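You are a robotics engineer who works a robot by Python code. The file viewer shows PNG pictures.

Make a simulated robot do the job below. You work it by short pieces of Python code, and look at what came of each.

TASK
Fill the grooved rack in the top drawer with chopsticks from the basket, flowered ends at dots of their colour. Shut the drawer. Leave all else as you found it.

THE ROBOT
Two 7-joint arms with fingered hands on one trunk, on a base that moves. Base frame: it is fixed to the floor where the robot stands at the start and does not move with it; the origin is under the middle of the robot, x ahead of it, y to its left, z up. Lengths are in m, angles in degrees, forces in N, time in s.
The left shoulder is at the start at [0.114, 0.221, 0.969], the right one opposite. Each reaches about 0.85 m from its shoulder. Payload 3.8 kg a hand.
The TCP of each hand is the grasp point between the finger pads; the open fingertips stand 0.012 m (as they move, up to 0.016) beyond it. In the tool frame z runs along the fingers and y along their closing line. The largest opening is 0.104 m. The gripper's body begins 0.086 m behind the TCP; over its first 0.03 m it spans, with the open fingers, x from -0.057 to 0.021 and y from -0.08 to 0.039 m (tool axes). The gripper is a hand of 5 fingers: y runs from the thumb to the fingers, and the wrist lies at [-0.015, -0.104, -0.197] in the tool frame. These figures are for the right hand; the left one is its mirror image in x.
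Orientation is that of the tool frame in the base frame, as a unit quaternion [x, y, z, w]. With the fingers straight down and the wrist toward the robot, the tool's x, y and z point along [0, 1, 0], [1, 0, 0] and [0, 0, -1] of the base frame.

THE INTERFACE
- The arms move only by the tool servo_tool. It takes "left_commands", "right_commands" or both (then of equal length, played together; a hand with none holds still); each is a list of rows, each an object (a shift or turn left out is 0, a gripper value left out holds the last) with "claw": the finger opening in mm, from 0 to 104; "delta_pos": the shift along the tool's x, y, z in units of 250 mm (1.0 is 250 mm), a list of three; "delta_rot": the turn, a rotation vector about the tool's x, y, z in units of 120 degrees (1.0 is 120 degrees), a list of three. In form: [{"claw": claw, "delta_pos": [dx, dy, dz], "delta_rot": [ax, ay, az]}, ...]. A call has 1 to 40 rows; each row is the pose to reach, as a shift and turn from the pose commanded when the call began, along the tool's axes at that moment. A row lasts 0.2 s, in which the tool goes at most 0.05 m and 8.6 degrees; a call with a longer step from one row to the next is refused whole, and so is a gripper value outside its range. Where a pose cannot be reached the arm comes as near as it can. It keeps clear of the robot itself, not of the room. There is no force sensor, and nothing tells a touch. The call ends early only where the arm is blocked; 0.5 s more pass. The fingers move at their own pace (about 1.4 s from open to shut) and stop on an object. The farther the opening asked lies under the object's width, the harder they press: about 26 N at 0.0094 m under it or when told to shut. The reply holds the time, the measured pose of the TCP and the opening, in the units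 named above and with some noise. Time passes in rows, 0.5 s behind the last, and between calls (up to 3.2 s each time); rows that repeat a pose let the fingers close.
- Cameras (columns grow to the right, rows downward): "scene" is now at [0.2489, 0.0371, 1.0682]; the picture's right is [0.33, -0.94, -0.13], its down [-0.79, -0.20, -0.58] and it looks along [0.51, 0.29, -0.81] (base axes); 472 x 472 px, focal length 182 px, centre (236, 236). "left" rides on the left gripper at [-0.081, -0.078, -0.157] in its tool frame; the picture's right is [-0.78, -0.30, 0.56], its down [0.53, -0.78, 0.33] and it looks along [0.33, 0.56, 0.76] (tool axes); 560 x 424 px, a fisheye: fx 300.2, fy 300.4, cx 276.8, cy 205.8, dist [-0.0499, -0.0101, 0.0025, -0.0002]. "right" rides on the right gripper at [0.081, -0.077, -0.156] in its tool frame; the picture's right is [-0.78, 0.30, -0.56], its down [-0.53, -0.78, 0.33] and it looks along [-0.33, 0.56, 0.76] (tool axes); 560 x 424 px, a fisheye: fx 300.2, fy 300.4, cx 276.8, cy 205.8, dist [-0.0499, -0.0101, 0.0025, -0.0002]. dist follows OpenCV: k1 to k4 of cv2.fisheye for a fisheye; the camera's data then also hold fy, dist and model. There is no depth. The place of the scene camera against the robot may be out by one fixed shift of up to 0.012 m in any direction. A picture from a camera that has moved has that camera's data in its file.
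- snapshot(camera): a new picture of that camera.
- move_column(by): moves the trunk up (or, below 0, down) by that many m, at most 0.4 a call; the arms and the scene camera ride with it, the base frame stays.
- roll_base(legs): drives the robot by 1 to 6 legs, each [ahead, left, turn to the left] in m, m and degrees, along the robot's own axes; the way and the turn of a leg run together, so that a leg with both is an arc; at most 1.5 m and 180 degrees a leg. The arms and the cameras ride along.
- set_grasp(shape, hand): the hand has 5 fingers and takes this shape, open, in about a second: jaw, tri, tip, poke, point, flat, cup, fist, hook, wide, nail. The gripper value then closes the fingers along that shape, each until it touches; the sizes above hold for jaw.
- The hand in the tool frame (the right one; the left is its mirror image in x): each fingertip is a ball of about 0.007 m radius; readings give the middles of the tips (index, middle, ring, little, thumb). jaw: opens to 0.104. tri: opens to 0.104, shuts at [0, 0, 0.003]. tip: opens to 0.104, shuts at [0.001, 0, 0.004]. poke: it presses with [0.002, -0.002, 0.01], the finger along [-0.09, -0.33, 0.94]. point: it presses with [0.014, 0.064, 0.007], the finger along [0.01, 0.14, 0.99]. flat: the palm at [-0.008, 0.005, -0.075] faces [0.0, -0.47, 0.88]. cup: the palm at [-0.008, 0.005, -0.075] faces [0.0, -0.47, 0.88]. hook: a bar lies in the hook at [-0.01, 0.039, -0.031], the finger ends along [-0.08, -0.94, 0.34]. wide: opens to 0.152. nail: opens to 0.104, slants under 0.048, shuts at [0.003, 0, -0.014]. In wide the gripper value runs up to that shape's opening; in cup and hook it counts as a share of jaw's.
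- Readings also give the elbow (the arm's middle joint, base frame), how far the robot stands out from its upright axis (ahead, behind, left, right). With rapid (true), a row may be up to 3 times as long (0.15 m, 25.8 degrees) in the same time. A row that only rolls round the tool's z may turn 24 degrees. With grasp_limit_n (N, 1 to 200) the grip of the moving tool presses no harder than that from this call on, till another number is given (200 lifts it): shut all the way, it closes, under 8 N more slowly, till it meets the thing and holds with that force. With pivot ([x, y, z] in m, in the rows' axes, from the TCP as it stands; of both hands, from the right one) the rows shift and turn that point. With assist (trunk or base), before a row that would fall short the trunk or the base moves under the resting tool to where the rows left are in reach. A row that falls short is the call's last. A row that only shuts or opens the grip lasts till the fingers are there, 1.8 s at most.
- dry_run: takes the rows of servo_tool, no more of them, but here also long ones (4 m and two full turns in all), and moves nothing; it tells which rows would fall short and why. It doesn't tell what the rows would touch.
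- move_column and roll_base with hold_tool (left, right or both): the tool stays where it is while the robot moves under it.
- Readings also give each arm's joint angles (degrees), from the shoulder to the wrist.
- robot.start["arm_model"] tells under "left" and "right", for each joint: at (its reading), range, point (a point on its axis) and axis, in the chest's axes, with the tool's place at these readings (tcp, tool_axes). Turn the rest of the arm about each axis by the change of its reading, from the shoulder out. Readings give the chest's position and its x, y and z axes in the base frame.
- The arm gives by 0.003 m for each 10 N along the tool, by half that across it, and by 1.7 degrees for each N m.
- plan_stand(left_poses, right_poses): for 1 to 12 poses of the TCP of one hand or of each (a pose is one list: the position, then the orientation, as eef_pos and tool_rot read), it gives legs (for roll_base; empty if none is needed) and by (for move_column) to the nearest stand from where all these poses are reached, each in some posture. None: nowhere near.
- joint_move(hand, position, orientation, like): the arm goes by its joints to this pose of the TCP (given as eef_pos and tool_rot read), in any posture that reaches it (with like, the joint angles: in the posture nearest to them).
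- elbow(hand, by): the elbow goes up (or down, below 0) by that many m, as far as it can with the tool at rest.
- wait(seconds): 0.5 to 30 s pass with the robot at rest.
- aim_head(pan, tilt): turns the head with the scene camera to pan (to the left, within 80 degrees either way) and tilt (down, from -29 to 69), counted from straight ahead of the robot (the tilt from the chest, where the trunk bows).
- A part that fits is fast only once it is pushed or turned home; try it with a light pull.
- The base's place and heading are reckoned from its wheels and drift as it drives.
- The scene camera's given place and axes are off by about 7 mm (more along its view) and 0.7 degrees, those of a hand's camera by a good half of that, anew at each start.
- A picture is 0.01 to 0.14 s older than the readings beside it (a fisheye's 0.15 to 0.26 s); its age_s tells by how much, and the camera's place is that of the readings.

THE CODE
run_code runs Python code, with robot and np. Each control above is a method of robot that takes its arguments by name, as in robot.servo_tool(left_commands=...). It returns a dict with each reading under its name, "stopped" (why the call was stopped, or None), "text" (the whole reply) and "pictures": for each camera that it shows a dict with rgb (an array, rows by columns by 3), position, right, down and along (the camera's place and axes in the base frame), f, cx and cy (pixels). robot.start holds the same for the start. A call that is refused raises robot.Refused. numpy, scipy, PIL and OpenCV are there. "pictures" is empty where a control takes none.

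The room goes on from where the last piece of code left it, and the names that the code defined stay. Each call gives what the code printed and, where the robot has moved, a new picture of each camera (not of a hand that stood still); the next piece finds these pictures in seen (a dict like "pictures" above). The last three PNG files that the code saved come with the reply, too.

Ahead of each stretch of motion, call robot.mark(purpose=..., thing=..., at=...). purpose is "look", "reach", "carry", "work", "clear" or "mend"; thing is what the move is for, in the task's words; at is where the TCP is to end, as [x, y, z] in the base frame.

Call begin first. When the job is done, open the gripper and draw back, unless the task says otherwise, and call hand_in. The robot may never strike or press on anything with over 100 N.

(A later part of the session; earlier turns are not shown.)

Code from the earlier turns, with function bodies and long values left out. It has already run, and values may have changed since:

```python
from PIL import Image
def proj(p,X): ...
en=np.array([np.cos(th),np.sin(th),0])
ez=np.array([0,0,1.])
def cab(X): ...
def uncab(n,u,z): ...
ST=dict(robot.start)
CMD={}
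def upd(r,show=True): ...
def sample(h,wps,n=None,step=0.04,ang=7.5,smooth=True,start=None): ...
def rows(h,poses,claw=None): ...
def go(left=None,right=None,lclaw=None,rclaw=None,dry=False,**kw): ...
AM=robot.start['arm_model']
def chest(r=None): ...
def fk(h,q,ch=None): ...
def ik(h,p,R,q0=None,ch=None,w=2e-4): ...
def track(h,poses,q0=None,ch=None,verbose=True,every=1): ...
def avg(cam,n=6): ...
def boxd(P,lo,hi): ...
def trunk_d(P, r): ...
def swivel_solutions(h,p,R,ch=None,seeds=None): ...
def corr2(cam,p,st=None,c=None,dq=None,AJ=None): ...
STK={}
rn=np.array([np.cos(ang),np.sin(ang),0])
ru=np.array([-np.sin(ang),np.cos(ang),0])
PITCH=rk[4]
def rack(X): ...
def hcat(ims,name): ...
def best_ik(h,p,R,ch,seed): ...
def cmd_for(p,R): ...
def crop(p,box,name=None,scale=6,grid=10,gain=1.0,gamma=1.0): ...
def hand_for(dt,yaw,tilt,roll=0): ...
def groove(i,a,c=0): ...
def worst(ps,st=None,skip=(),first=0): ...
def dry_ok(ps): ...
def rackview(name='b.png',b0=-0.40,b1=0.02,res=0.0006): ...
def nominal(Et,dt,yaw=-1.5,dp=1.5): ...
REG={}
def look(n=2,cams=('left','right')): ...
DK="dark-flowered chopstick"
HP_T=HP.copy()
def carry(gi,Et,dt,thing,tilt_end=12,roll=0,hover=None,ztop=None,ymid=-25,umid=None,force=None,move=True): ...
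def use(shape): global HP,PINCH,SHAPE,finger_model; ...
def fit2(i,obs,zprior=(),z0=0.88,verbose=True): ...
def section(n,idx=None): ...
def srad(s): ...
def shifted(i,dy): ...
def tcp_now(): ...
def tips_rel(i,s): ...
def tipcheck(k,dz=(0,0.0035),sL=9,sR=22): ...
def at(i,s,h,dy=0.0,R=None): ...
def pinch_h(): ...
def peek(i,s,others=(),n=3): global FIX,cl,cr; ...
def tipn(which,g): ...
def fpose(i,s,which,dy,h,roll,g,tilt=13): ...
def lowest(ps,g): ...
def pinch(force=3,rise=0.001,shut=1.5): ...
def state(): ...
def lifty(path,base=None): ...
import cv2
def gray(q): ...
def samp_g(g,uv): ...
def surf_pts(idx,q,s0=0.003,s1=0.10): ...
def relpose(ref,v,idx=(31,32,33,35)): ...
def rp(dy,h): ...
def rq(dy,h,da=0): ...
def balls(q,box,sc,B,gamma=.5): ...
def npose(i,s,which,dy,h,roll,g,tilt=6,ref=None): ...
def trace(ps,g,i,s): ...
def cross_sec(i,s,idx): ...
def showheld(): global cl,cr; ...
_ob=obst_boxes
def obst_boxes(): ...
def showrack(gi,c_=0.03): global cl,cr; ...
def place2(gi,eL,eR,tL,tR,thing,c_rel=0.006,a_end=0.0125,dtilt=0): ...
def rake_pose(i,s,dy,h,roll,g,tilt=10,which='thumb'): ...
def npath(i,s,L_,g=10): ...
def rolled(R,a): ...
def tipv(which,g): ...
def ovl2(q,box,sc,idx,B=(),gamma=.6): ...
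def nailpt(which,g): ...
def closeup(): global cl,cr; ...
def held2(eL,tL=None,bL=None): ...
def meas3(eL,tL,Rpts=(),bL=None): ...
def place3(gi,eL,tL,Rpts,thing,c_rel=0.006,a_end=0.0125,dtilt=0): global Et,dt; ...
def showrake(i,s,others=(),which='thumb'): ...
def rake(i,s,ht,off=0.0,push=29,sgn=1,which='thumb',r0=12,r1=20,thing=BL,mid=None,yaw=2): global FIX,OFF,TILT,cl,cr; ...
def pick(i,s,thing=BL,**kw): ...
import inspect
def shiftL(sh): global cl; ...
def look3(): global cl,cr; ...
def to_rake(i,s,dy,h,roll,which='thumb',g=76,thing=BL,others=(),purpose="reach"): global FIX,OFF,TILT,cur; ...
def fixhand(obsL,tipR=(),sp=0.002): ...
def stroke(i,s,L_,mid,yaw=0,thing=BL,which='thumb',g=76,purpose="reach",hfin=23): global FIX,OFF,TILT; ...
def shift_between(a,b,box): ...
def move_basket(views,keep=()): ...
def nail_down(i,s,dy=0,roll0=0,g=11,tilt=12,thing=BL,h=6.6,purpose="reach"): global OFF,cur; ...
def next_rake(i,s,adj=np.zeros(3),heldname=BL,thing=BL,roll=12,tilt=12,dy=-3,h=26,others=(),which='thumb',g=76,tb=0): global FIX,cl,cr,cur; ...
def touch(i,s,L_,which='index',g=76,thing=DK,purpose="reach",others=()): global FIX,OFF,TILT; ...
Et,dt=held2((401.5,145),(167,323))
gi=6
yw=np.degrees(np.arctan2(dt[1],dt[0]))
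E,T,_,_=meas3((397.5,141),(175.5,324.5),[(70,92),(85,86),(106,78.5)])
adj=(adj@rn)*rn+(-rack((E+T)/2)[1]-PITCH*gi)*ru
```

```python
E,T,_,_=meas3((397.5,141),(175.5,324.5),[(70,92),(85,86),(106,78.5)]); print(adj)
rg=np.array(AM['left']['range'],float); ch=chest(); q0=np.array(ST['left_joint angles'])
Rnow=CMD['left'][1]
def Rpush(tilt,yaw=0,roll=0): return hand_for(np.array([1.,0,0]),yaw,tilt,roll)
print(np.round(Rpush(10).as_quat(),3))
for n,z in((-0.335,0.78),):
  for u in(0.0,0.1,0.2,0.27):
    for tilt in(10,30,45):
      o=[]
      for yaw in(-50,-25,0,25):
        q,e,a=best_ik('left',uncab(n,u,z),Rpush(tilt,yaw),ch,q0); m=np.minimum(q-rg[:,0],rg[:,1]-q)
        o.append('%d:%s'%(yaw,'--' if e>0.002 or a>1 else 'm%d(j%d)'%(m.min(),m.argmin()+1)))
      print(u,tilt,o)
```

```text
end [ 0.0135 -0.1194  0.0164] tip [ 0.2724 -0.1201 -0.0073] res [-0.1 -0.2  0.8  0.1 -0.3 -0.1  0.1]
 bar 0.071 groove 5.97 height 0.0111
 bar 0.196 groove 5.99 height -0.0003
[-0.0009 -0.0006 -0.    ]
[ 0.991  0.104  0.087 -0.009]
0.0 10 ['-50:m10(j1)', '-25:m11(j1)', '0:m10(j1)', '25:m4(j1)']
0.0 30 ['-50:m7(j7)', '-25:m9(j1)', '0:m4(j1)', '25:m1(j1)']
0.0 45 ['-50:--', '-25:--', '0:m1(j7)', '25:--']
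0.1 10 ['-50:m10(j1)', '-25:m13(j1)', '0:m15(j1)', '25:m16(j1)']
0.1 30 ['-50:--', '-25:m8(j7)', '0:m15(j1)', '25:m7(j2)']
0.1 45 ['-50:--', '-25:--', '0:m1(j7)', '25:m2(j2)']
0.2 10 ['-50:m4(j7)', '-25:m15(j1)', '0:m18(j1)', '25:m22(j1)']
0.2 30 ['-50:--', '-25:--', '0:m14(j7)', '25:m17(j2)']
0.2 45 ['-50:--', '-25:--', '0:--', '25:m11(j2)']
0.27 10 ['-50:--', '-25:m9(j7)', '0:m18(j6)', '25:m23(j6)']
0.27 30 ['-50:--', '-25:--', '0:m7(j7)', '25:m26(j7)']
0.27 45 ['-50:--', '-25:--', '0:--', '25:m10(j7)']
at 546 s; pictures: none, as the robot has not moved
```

```python
G=76
def hand_balls(g=G):
    F=[np.r_[tipv('thumb',g),.0076],np.r_[tipv('index',g),.007],[0,-g/2000-.018,-.018,.0078],[0,-g/2000-.014,-.05,.011],[0,g/2000+.012,-.03,.008],
       [0.012,0.04,-0.028,.008],[0.029,0.036,-0.036,.008],[0.046,0.03,-0.046,.008],[0.008,-0.003,-0.047,.007],[0.025,-0.006,-0.055,.007],[0.037,-0.007,-0.06,.007]]
    return np.vstack([F,HP_T[HP_T[:,2]<-0.06]])
HBL=hand_balls()
def fore(R,z):
    P=R.apply(HBL[:,:3]); m=(z+P[:,2]-HBL[:,3]<0.825); f=P@en+HBL[:,3]; k=np.where(m)[0][f[m].argmax()]; return f[k],k
def push_pose(do,u=0.18):
    f=1-do/0.313; tilt=27+33*np.clip(f,0,1); yaw=12*(1-np.clip(f,0,1)); z=0.765-0.02*np.clip(f,0,1); R=Rpush(tilt,yaw); fw,k=fore(R,z)
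    return uncab(-0.003-do-fw,u,z),R,k
def hclear(p,R,do):
    P=cab(p+R.apply(HBL[:,:3])); B={'front':([-do-0.003,-0.325,0.63],[-do+0.018,0.325,0.825]),'handle':([-do-0.04,-0.095,0.735],[-do,0.095,0.757]),'counter':([-0.022,-2,0.825],[0.6,2,0.863]),'white':([0.023-do,0.19,0.66],[0.333-do,0.28,0.73])}
    return {k:round(float((boxd(P,*b)-HBL[:,3]).min()),3) for k,b in B.items()}
p0,R0=CMD['left']
W1=[(uncab(-0.105,0.01,0.725),Rpush(11)),(uncab(-0.15,0.04,0.80),Rpush(13,3))]
W2=[(uncab(-0.23,0.09,0.862),Rpush(15,6)),(uncab(-0.32,0.15,0.868),Rpush(19,10)),(uncab(-0.372,0.175,0.83),Rpush(24,12)),(push_pose(0.333)[0],push_pose(0.333)[1])]
q=np.array(ST['left_joint angles'])
for p,R in W1+W2: q,e,a=ik('left',p,R,q); print(np.round(cab(p),3),np.round(q),round(e,4),round(a,1),hclear(p,R,0.313),np.round(cab(fk('left',q)[2][3]),2))
for do in(0.313,0.26,0.2,0.14,0.08,0.03,0):
    p,R,k=push_pose(do); q,e,a=ik('left',p,R,q); print(do,k,np.round(cab(p),3),np.round(q),round(e,4),round(a,1),hclear(p,R,do),np.round(cab(fk('left',q)[2][3]),2))
```

```text
[-0.105  0.01   0.725] [ -20.   30.   22.   85.   76.  -71. -108.] 0.0 0.0 {'front': 0.057, 'handle': 0.117, 'counter': 0.044, 'white': 0.117} [-0.44  0.09  1.03]
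[-0.15  0.04  0.8 ] [ -38.   30.   35.  104.   83.  -72. -102.] 0.0 0.0 {'front': 0.088, 'handle': 0.158, 'counter': 0.084, 'white': 0.117} [-0.51  0.12  1.06]
[-0.23   0.09   0.862] [ -48.   14.   55.  117.   85.  -85. -107.] 0.0 0.0 {'front': 0.062, 'handle': 0.128, 'counter': 0.173, 'white': 0.133} [-0.59  0.08  1.07]
[-0.32   0.15   0.868] [ -51.    1.   69.  114.   89.  -93. -124.] 0.0 0.0 {'front': 0.032, 'handle': 0.101, 'counter': 0.264, 'white': 0.133} [-0.63  0.02  1.08]
[-0.372  0.175  0.83 ] [ -52.   -5.   71.  104.   91.  -91. -140.] 0.0 0.0 {'front': 0.038, 'handle': 0.072, 'counter': 0.314, 'white': 0.126} [-0.64  0.    1.08]
[-0.37   0.18   0.765] [ -48.   -2.   66.   92.   90.  -85. -151.] 0.0 0.0 {'front': 0.02, 'handle': 0.035, 'counter': 0.314, 'white': 0.086} [-0.63  0.01  1.07]
0.313 7 [-0.35   0.18   0.765] [ -46.   -1.   65.   92.   89.  -84. -148.] 0.0 0.0 {'front': 0.0, 'handle': 0.034, 'counter': 0.294, 'white': 0.069} [-0.62  0.01  1.06]
0.26 7 [-0.29   0.18   0.762] [ -42.    4.   62.   90.   91.  -80. -150.] 0.0 0.0 {'front': 0.0, 'handle': 0.034, 'counter': 0.241, 'white': 0.059} [-0.59  0.03  1.05]
0.2 7 [-0.222  0.18   0.758] [ -36.   10.   59.   85.   92.  -77. -154.] 0.0 0.0 {'front': -0.0, 'handle': 0.033, 'counter': 0.181, 'white': 0.049} [-0.56  0.04  1.03]
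0.14 1 [-0.157  0.18   0.754] [ -29.   16.   56.   76.   94.  -74. -159.] 0.0 0.0 {'front': -0.0, 'handle': 0.03, 'counter': 0.125, 'white': 0.041} [-0.52  0.06  1.02]
0.08 1 [-0.096  0.18   0.75 ] [ -21.   22.   52.   65.   97.  -73. -168.] 0.0 0.0 {'front': -0.0, 'handle': 0.028, 'counter': 0.072, 'white': 0.036} [-0.46  0.07  1.02]
0.03 1 [-0.044  0.18   0.747] [ -10.   24.   53.   56.   90.  -74. -170.] 0.0019 3.8 {'front': 0.0, 'handle': 0.027, 'counter': 0.03, 'white': 0.032} [-0.41  0.06  1.01]
0 1 [-0.013  0.18   0.745] [  -6.   27.   50.   52.   90.  -71. -170.] 0.0039 7.5 {'front': 0.0, 'handle': 0.027, 'counter': 0.011, 'white': 0.03} [-0.39  0.07  1.02]
at 546 s; pictures: none, as the robot has not moved
```

```python
def push_pose(do,u=0.18):
    f=np.clip(1-do/0.313,0,1); tilt=32+22*f; yaw=18+8*f; z=0.74-0.015*f; R=Rpush(tilt,yaw); fw,k=fore(R,z)
    return uncab(-0.003-do-fw,u,z),R,k
W2=[(uncab(-0.23,0.09,0.862),Rpush(15,7)),(uncab(-0.32,0.15,0.868),Rpush(20,12)),(uncab(-0.372,0.175,0.82),Rpush(27,17)),push_pose(0.333)[:2]]
q=np.array(ST['left_joint angles'])
for p,R in W1+W2: q,e,a=ik('left',p,R,q); print(np.round(cab(p),3),np.round(q),round(e,4),round(a,1),hclear(p,R,0.313))
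for do in(0.313,0.26,0.2,0.14,0.08,0.03,0):
    p,R,k=push_pose(do); q,e,a=ik('left',p,R,q); print(do,k,np.round(cab(p),3),np.round(q),round(e,4),round(a,1),hclear(p,R,do),np.round(cab(fk('left',q)[2][3]),2))
ps=W1+W2+[push_pose(do)[:2] for do in(0.313,0.26,0.2,0.14,0.08,0.03,0)]
r=robot.dry_run(left_commands=rows('left',ps)); print(r['text'])
```

```text
[-0.105  0.01   0.725] [ -20.   30.   22.   85.   76.  -71. -108.] 0.0 0.0 {'front': 0.057, 'handle': 0.117, 'counter': 0.044, 'white': 0.117}
[-0.15  0.04  0.8 ] [ -38.   30.   35.  104.   83.  -72. -102.] 0.0 0.0 {'front': 0.088, 'handle': 0.158, 'counter': 0.084, 'white': 0.117}
[-0.23   0.09   0.862] [ -48.   14.   55.  117.   85.  -84. -107.] 0.0 0.0 {'front': 0.061, 'handle': 0.127, 'counter': 0.173, 'white': 0.133}
[-0.32   0.15   0.868] [ -51.   -1.   69.  115.   90.  -91. -124.] 0.0 0.0 {'front': 0.032, 'handle': 0.101, 'counter': 0.264, 'white': 0.134}
[-0.372  0.175  0.82 ] [ -52.   -8.   70.  104.   93.  -85. -141.] 0.0 0.0 {'front': 0.034, 'handle': 0.063, 'counter': 0.315, 'white': 0.117}
[-0.367  0.18   0.74 ] [ -46.   -5.   65.   88.   94.  -78. -156.] 0.0 0.0 {'front': 0.02, 'handle': 0.028, 'counter': 0.315, 'white': 0.074}
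0.313 7 [-0.347  0.18   0.74 ] [ -47.   -2.   62.   89.   96.  -75. -154.] 0.0 0.0 {'front': 0.0, 'handle': 0.026, 'counter': 0.295, 'white': 0.06} [-0.62  0.    1.06]
0.26 7 [-0.291  0.18   0.737] [ -44.    1.   59.   88.   96.  -69. -152.] 0.0 0.0 {'front': 0.0, 'handle': 0.024, 'counter': 0.242, 'white': 0.057} [-0.61  0.01  1.05]
0.2 1 [-0.229  0.18   0.735] [ -39.    5.   56.   87.   96.  -63. -151.] 0.0 0.0 {'front': 0.0, 'handle': 0.023, 'counter': 0.184, 'white': 0.054} [-0.58  0.02  1.04]
0.14 1 [-0.17   0.18   0.732] [ -34.    9.   52.   83.   96.  -56. -152.] 0.0 0.0 {'front': 0.0, 'handle': 0.023, 'counter': 0.13, 'white': 0.054} [-0.55  0.03  1.02]
0.08 1 [-0.111  0.18   0.729] [ -28.   13.   48.   78.   98.  -50. -154.] 0.0 0.0 {'front': -0.0, 'handle': 0.022, 'counter': 0.078, 'white': 0.053} [-0.52  0.04  1.01]
0.03 1 [-0.062  0.18   0.726] [ -22.   16.   44.   72.  100.  -45. -157.] 0.0 0.0 {'front': 0.0, 'handle': 0.022, 'counter': 0.04, 'white': 0.053} [-0.48  0.05  1.01]
0 1 [-0.033  0.18   0.725] [ -18.   19.   41.   68.  103.  -42. -161.] 0.0 0.0 {'front': -0.0, 'handle': 0.021, 'counter': 0.025, 'white': 0.052} [-0.46  0.05  1.01]
every row is in reach
left fingertips at the last pose, as now bent (base frame): [[0.428, 0.528, 0.731], [0.402, 0.521, 0.765], [0.403, 0.526, 0.783], [0.404, 0.529, 0.796], [0.417, 0.543, 0.733]]
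at 546 s; pictures: scene
```

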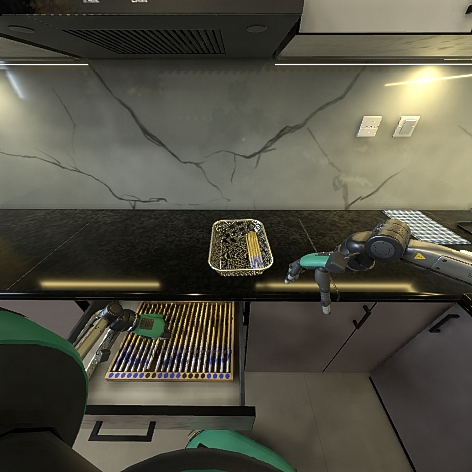

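```python
p0,R0=CMD['left']; st=(p0+adj,R0); pre=[(p0+adj*0.7,R0),st]
a=[(st[0]+ez*0.007,R0),(st[0]+ez*0.02-en*0.002,R0)]
b=sample('left',W1,step=0.036,start=a[-1]); pl=b[-2][0]; pf,Rf=b[-1]; ps=a+b[:-1]+[(pl+(pf-pl)*0.8,Rf),(pf,Rf)]
print(worst(ps))
if dry_ok(pre+[st]+ps):
    robot.mark(purpose="clear",thing=DK,at=list(pf)); r=robot.servo_tool(left_commands=rows('left',pre+[st],[None]*len(pre)+[11.5])); upd(r,False); CMD['left']=st
    go(left=ps,lclaw=[None]*3+[G]*(len(ps)-3)); state(); cl,cr=look(4); rackview()
    Image.fromarray(cv2.resize((255*(cl['rgb']/255.)**0.7).astype(np.uint8),None,fx=3.2,fy=3.2,interpolation=cv2.INTER_CUBIC)).save('a.png')
```

```text
[('h-counter', 0.036), ('h-front', 0.057), ('h-white', 0.12), ('h-wallL', 0.165)]
t 549.6 stopped None
  left [0.3509, 0.3823, 0.8007] [0.985, 0.131, 0.113, -0.014] gap 0.0757 q [-33.5, 24.5, 37.4, 104.6, 77.1, -78.1, -102.3] elb [-0.0137, 0.3605, 1.0418]
  right [0.4726, -0.1024, 1.0181] [0.402, 0.91, -0.034, -0.091] gap 0.1038 q [83.4, 44.2, -86.6, 109.2, -97.6, 59.4, -162.6] elb [0.241, -0.4444, 1.2317]
  err left [2.9386 0.3608 0.7   ] 0.19
z 0.8007 gap 75.7 apart 91.0 [[0.5, 45.2, 4.2], [0.0, -45.8, 3.6], [8.5, -3.4, -46.6]]
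L164 rim 0 0.00 dots 20 0.04 tcp shift [-0.6 -1.2  0.8]
R164 rim 105 0.34 dots 20 0.11 tcp shift [-3.1  0.6  0.5]
at 550 s; pictures: scene, left, b.png, a.png
```

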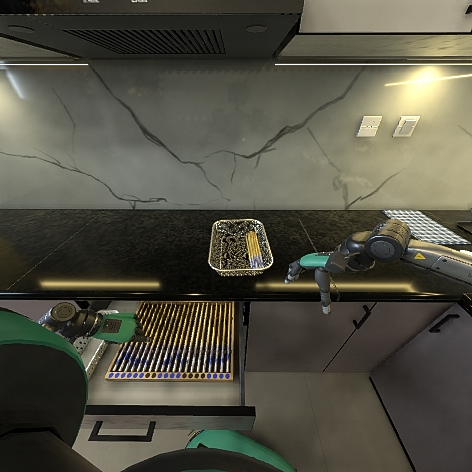

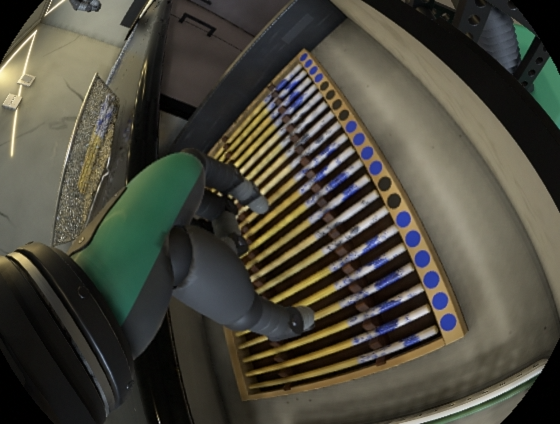

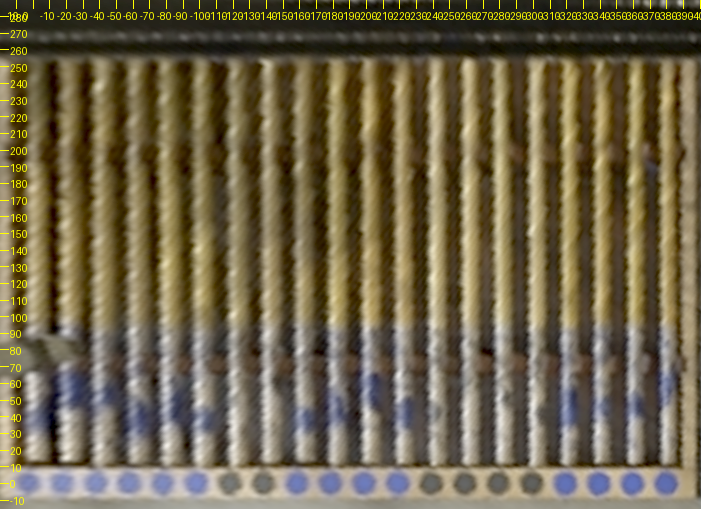

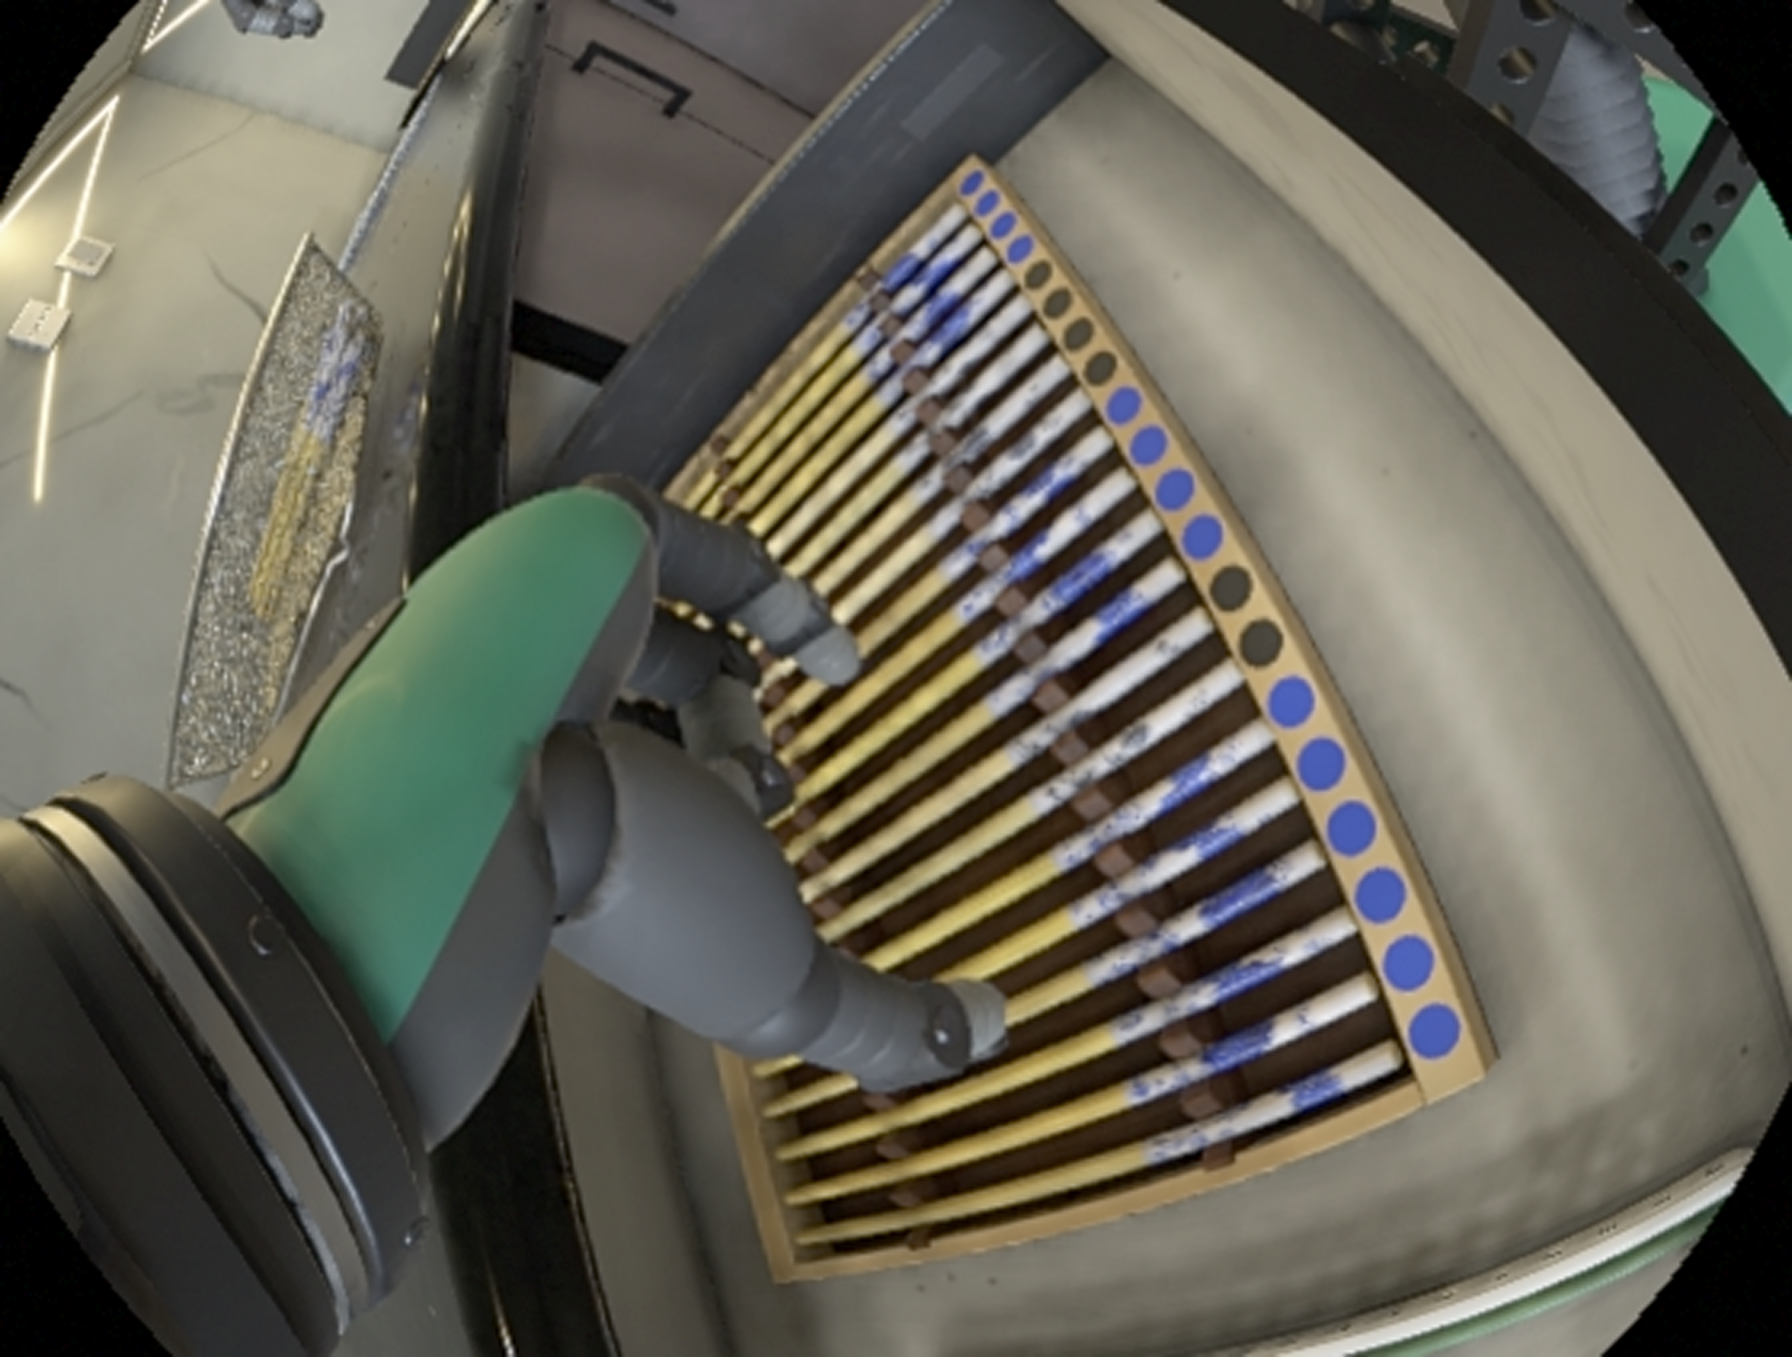

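```python
def rack_ortho(q,c,sc=4):
    A=np.arange(0.285,-0.012,-0.001/sc); B=np.arange(0.016,-0.398,-0.001/sc); o=groove(0,0,c)
    X=o+A[:,None,None]*rn+B[None,:,None]*ru; U=proj(q,X.reshape(-1,3)).reshape(len(A),len(B),2).astype(np.float32)
    im=cv2.remap((255*(q['rgb']/255.)**0.7).astype(np.uint8),U[...,0],U[...,1],cv2.INTER_CUBIC)
    for i in range(20):
        x=int((0.016+PITCH*i)*1000*sc)
        for y in range(0,len(A),40): cv2.line(im,(x,y),(x,y+10),(0,255,0),1)
    return im
Image.fromarray(rack_ortho(cl,-0.004)).save('a.png'); Image.fromarray(rack_ortho(cr,-0.004)).save('b.png'); Image.fromarray(rack_ortho(REG['L142'][0],-0.004)).save('c.png')
```

```text
at 550 s; pictures: a.png, b.png, c.png
```

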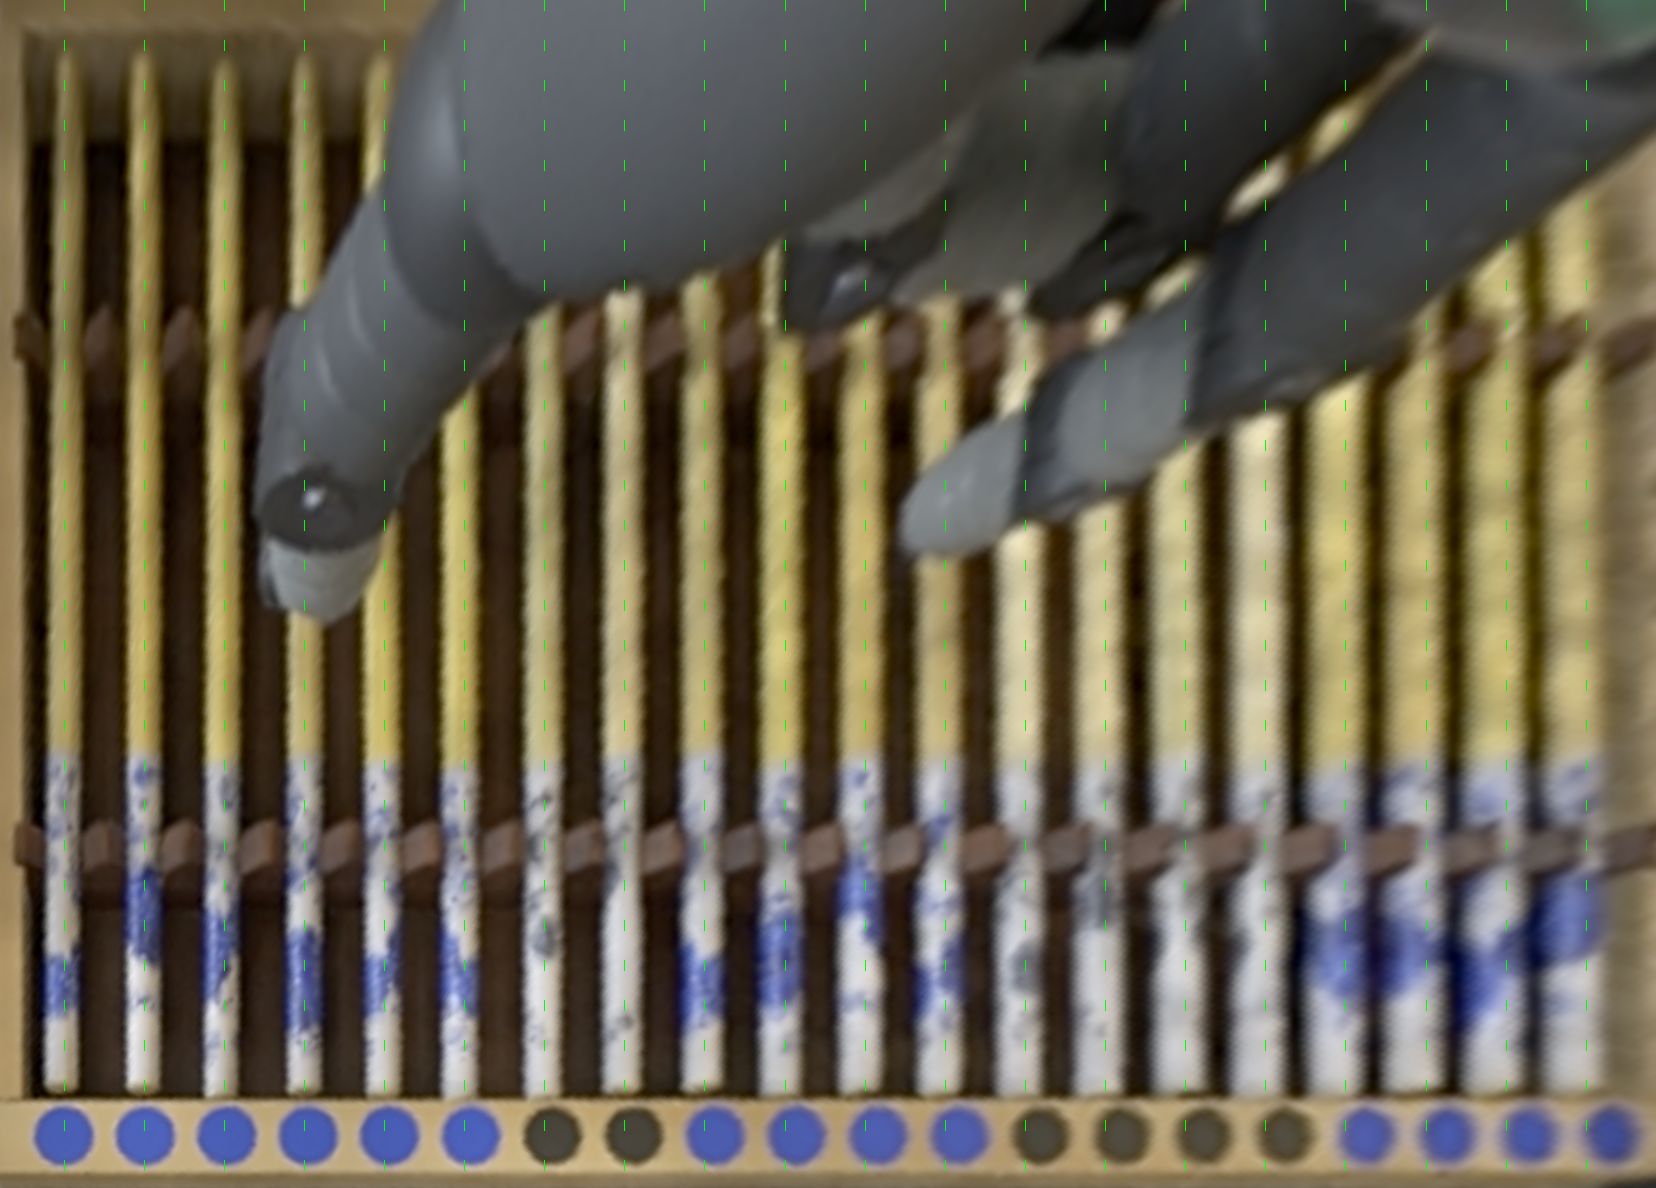

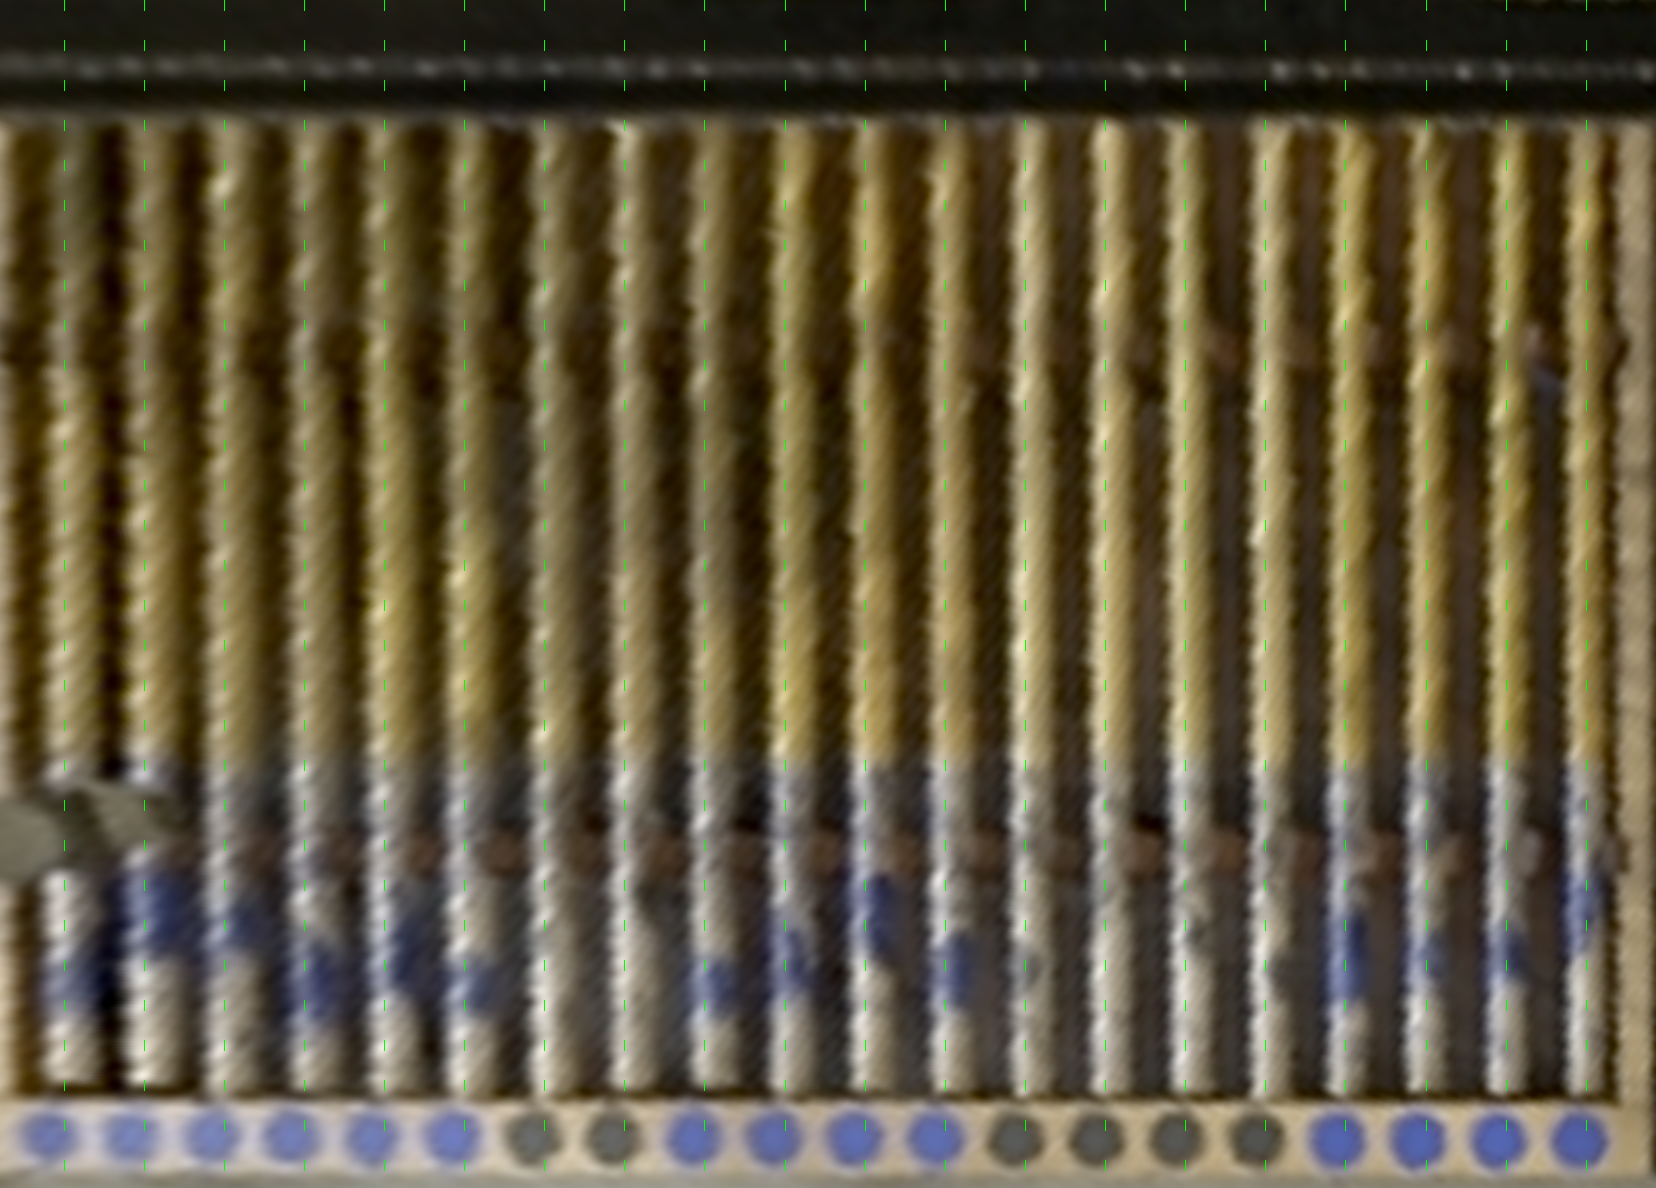

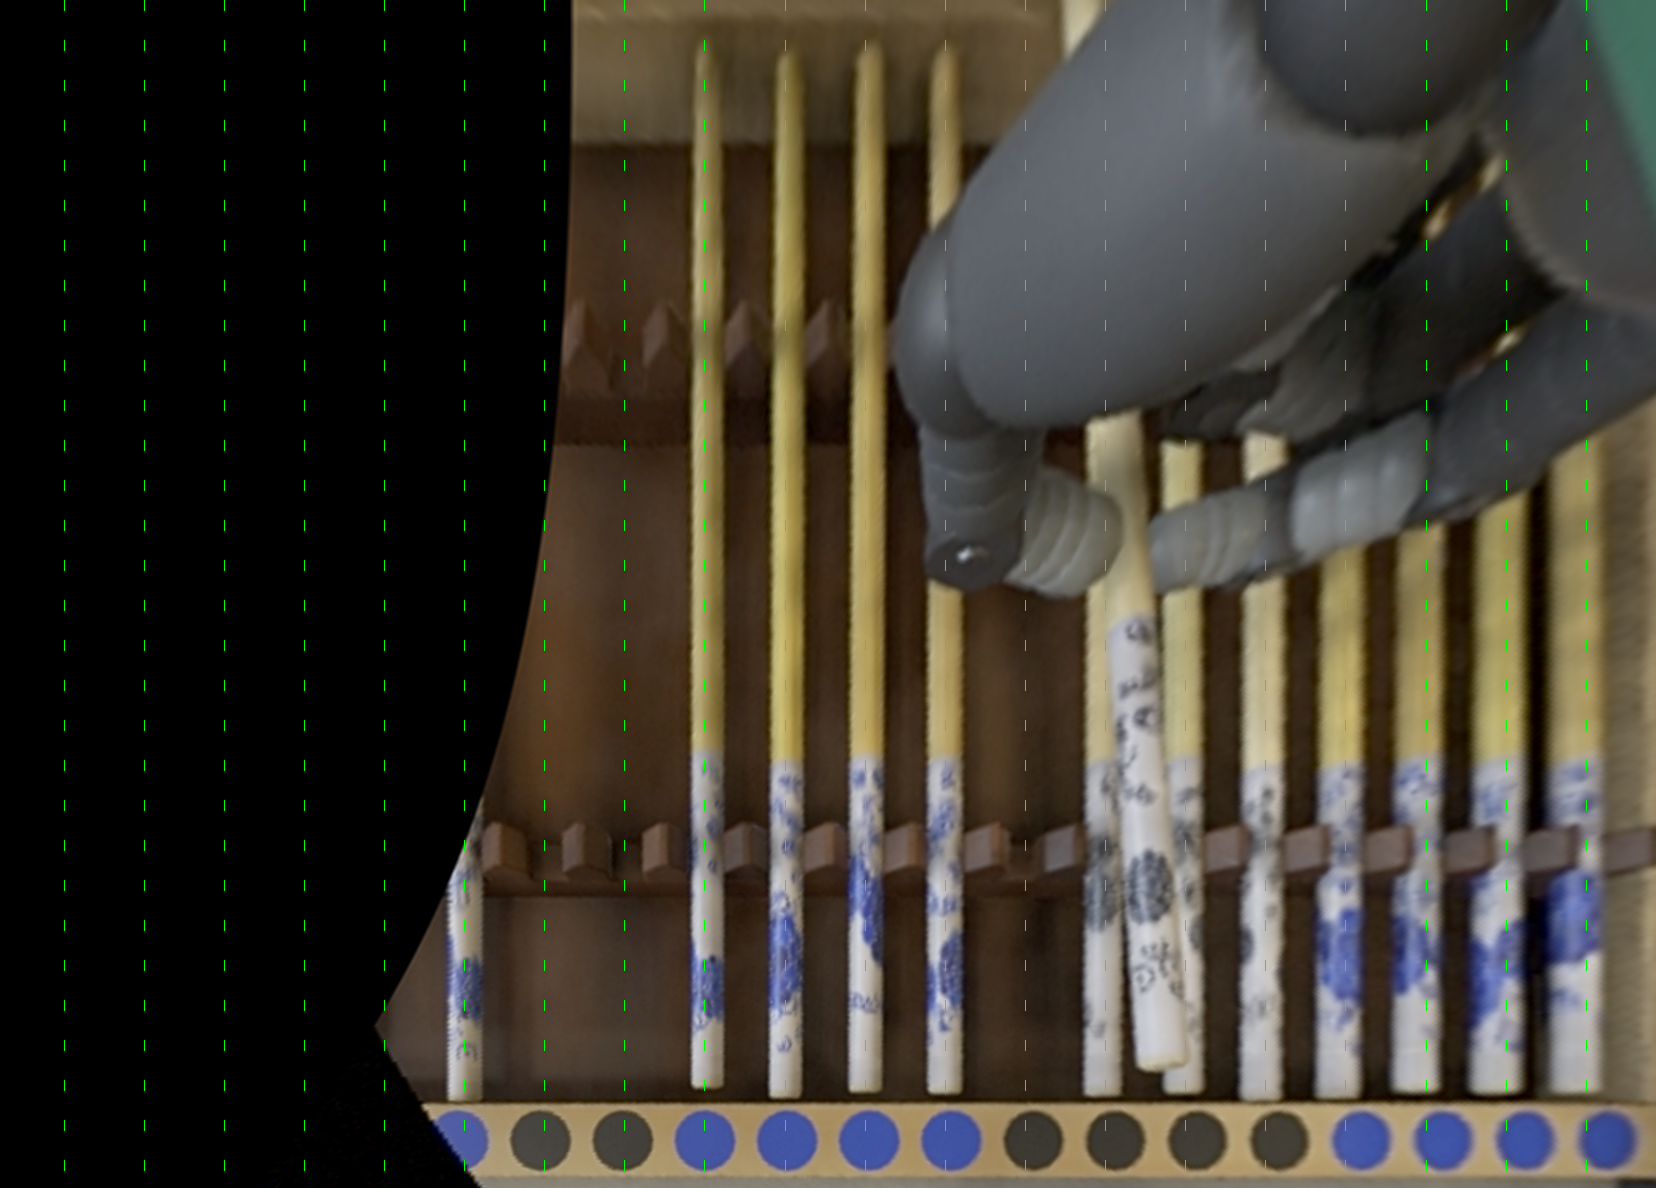

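```python
b=sample('left',W2,step=0.04,ang=7); pl=b[-2][0]; pf,Rf=b[-1]; ps=b[:-1]+[(pl+(pf-pl)*0.7,Rf),(pf,Rf)]
cs=[hclear(p,R,0.313) for p,R in ps]; print(len(ps),{k:min(c[k] for c in cs) for k in cs[0]})
if min(min(c.values()) for c in cs)>0.012 and dry_ok(ps):
    robot.mark(purpose="reach",thing="top drawer",at=list(pf)); go(left=ps); state()
```

```text
11 {'front': 0.02, 'handle': 0.028, 'counter': 0.111, 'white': 0.074}
t 552.2 stopped None
  left [0.1059, 0.4735, 0.7422] [0.929, 0.248, 0.265, -0.069] gap 0.0778 q [-53.3, -1.1, 57.6, 88.8, 102.2, -71.5, -156.6] elb [-0.1267, 0.2569, 1.0852]
  right [0.4724, -0.1024, 1.0182] [0.402, 0.91, -0.034, -0.091] gap 0.1038 q [83.4, 44.2, -86.6, 109.2, -97.6, 59.4, -162.6] elb [0.241, -0.4444, 1.2317]
  err left [-0.5116 -0.2238  2.2   ] 0.32
z 0.7422 gap 77.8 apart 91.1 [[0.5, 45.2, 4.2], [-0.3, -45.9, 2.5], [8.5, -3.4, -46.6]]
at 552 s; pictures: scene, left
```

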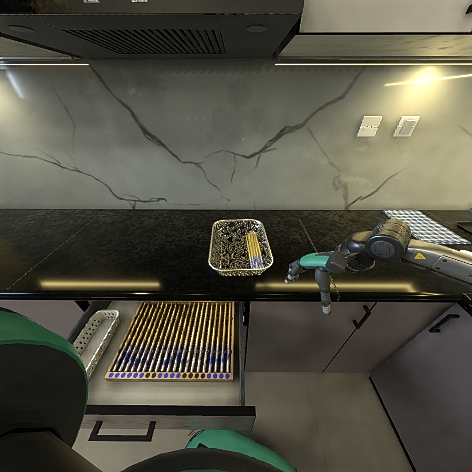

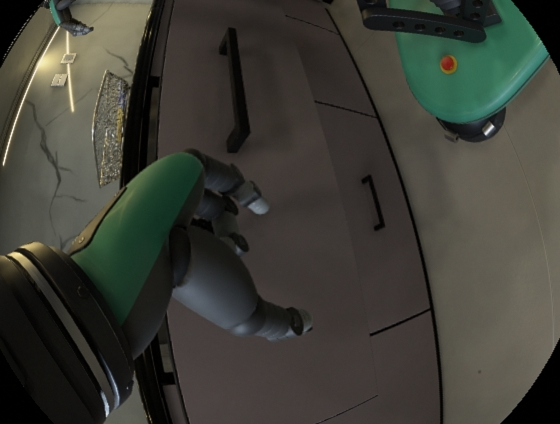

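```python
dos=[0.326,0.319,0.313,0.306,0.296,0.282,0.264,0.242,0.218,0.193,0.168,0.143,0.118,0.095,0.074,0.056,0.041,0.029,0.02,0.013,0.008,0.005,0.004]
ps=[push_pose(do)[:2] for do in dos]
if dry_ok(ps):
    robot.mark(purpose="work",thing="top drawer",at=list(ps[-1][0])); go(left=ps); state()
    q=avg('left',3); q2=avg('right',3); q3=avg('scene',3)
    hcat([crop(q,(100,0,420,424),None,2.6,20,gamma=.5),crop(q2,(90,0,290,260),None,4.2,20,gamma=.5)],'a.png')
```

```text
t 556.9 stopped None
  left [0.4296, 0.5409, 0.7268] [0.844, 0.288, 0.428, -0.146] gap 0.0759 q [-15.3, 14.9, 47.6, 69.1, 94.6, -47.3, -158.8] elb [0.0499, 0.311, 0.9957]
  right [0.4724, -0.1025, 1.0182] [0.402, 0.91, -0.034, -0.091] gap 0.1038 q [83.4, 44.2, -86.6, 109.2, -97.6, 59.4, -162.6] elb [0.241, -0.4444, 1.2317]
  err left [-0.0914 -1.5391  1.6083] 0.23
z 0.7268 gap 75.9 apart 91.1 [[0.5, 45.2, 4.2], [-0.3, -45.9, 2.5], [8.5, -3.4, -46.6]]
at 557 s; pictures: scene, left, a.png
```

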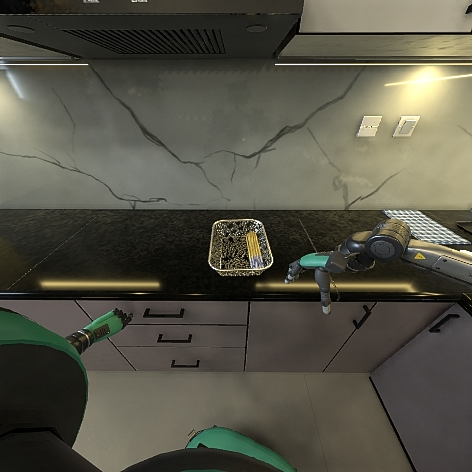

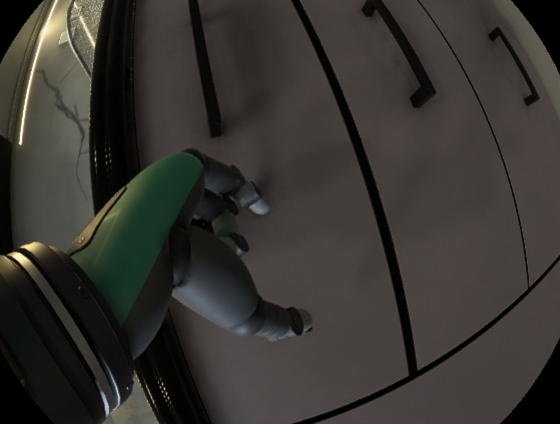

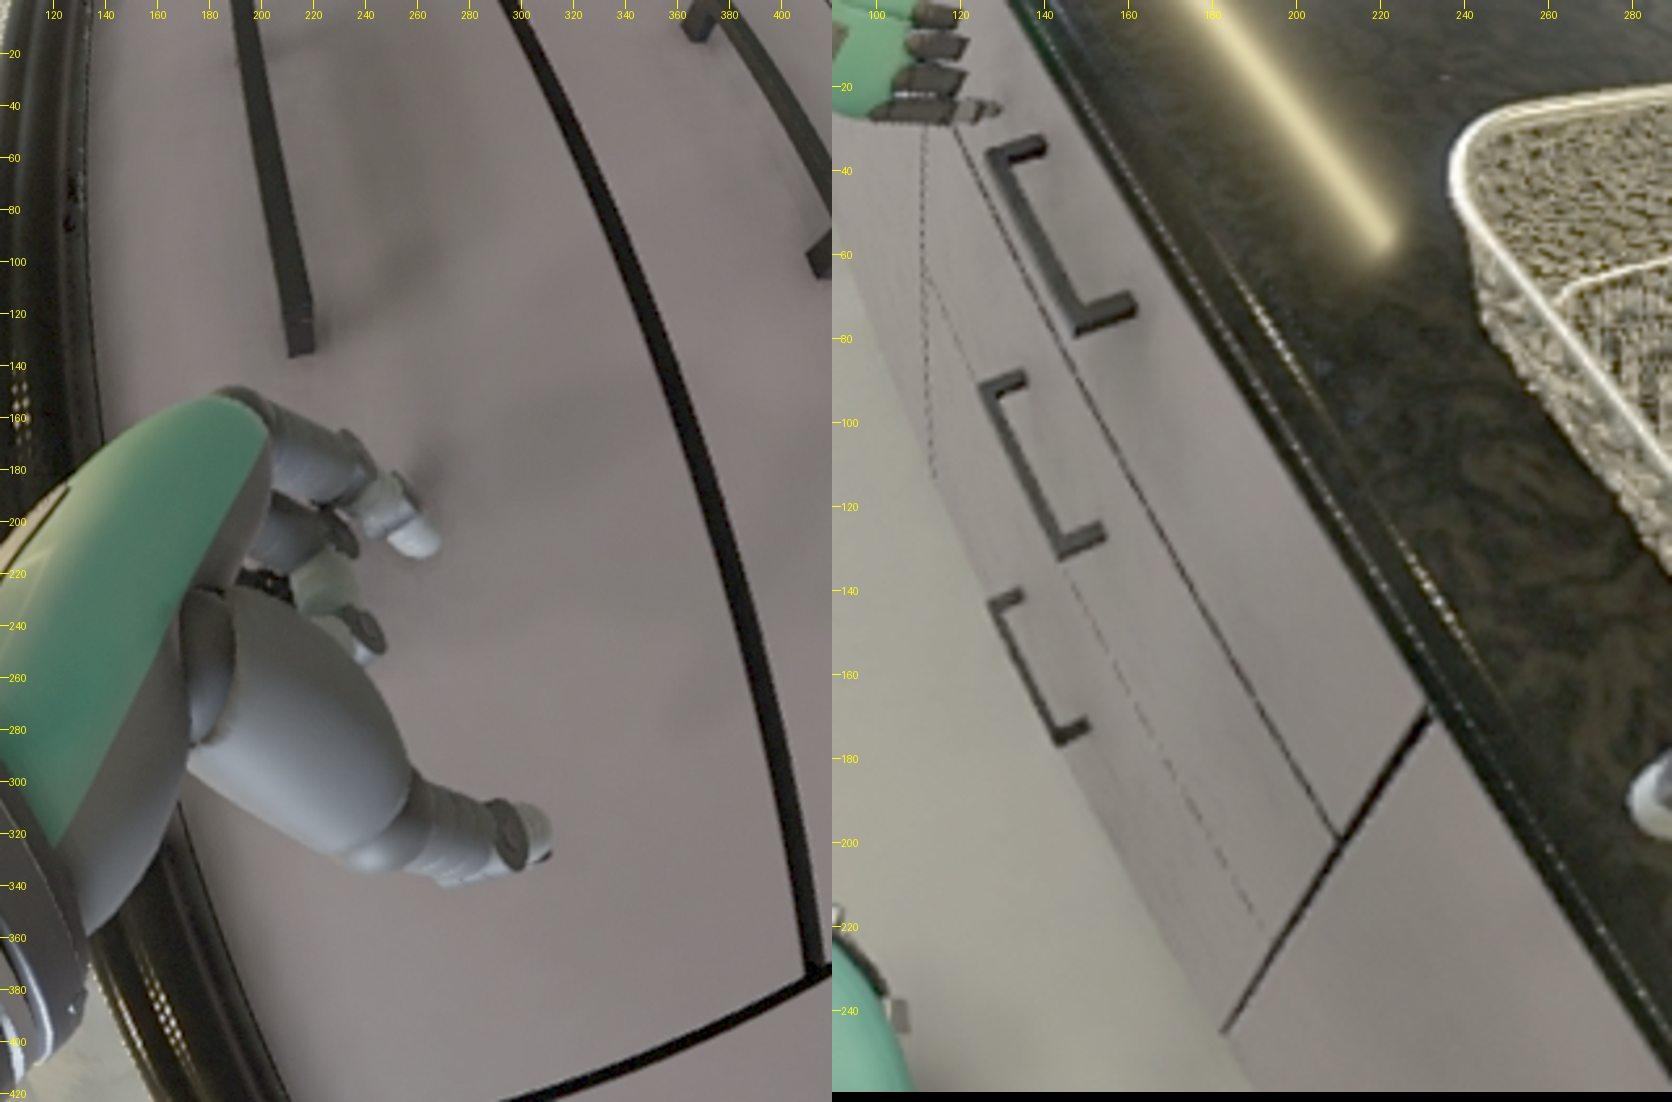

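```python
ql=corr2('left',avg('left',5),ST); qr=corr2('right',avg('right',5),ST)
hcat([crop(ql,(195,100,235,145),None,13,5,gamma=.45),crop(ql,(400,70,445,115),None,13,5,gamma=.45),crop(ql,(380,330,460,410),None,8,10,gamma=.45)],'a.png')
hcat([crop(qr,(115,25,175,185),None,6.5,5,gamma=.45),crop(qr,(175,155,245,250),None,11,5,gamma=.45)],'b.png')
```

```text
at 557 s; pictures: a.png, b.png
```

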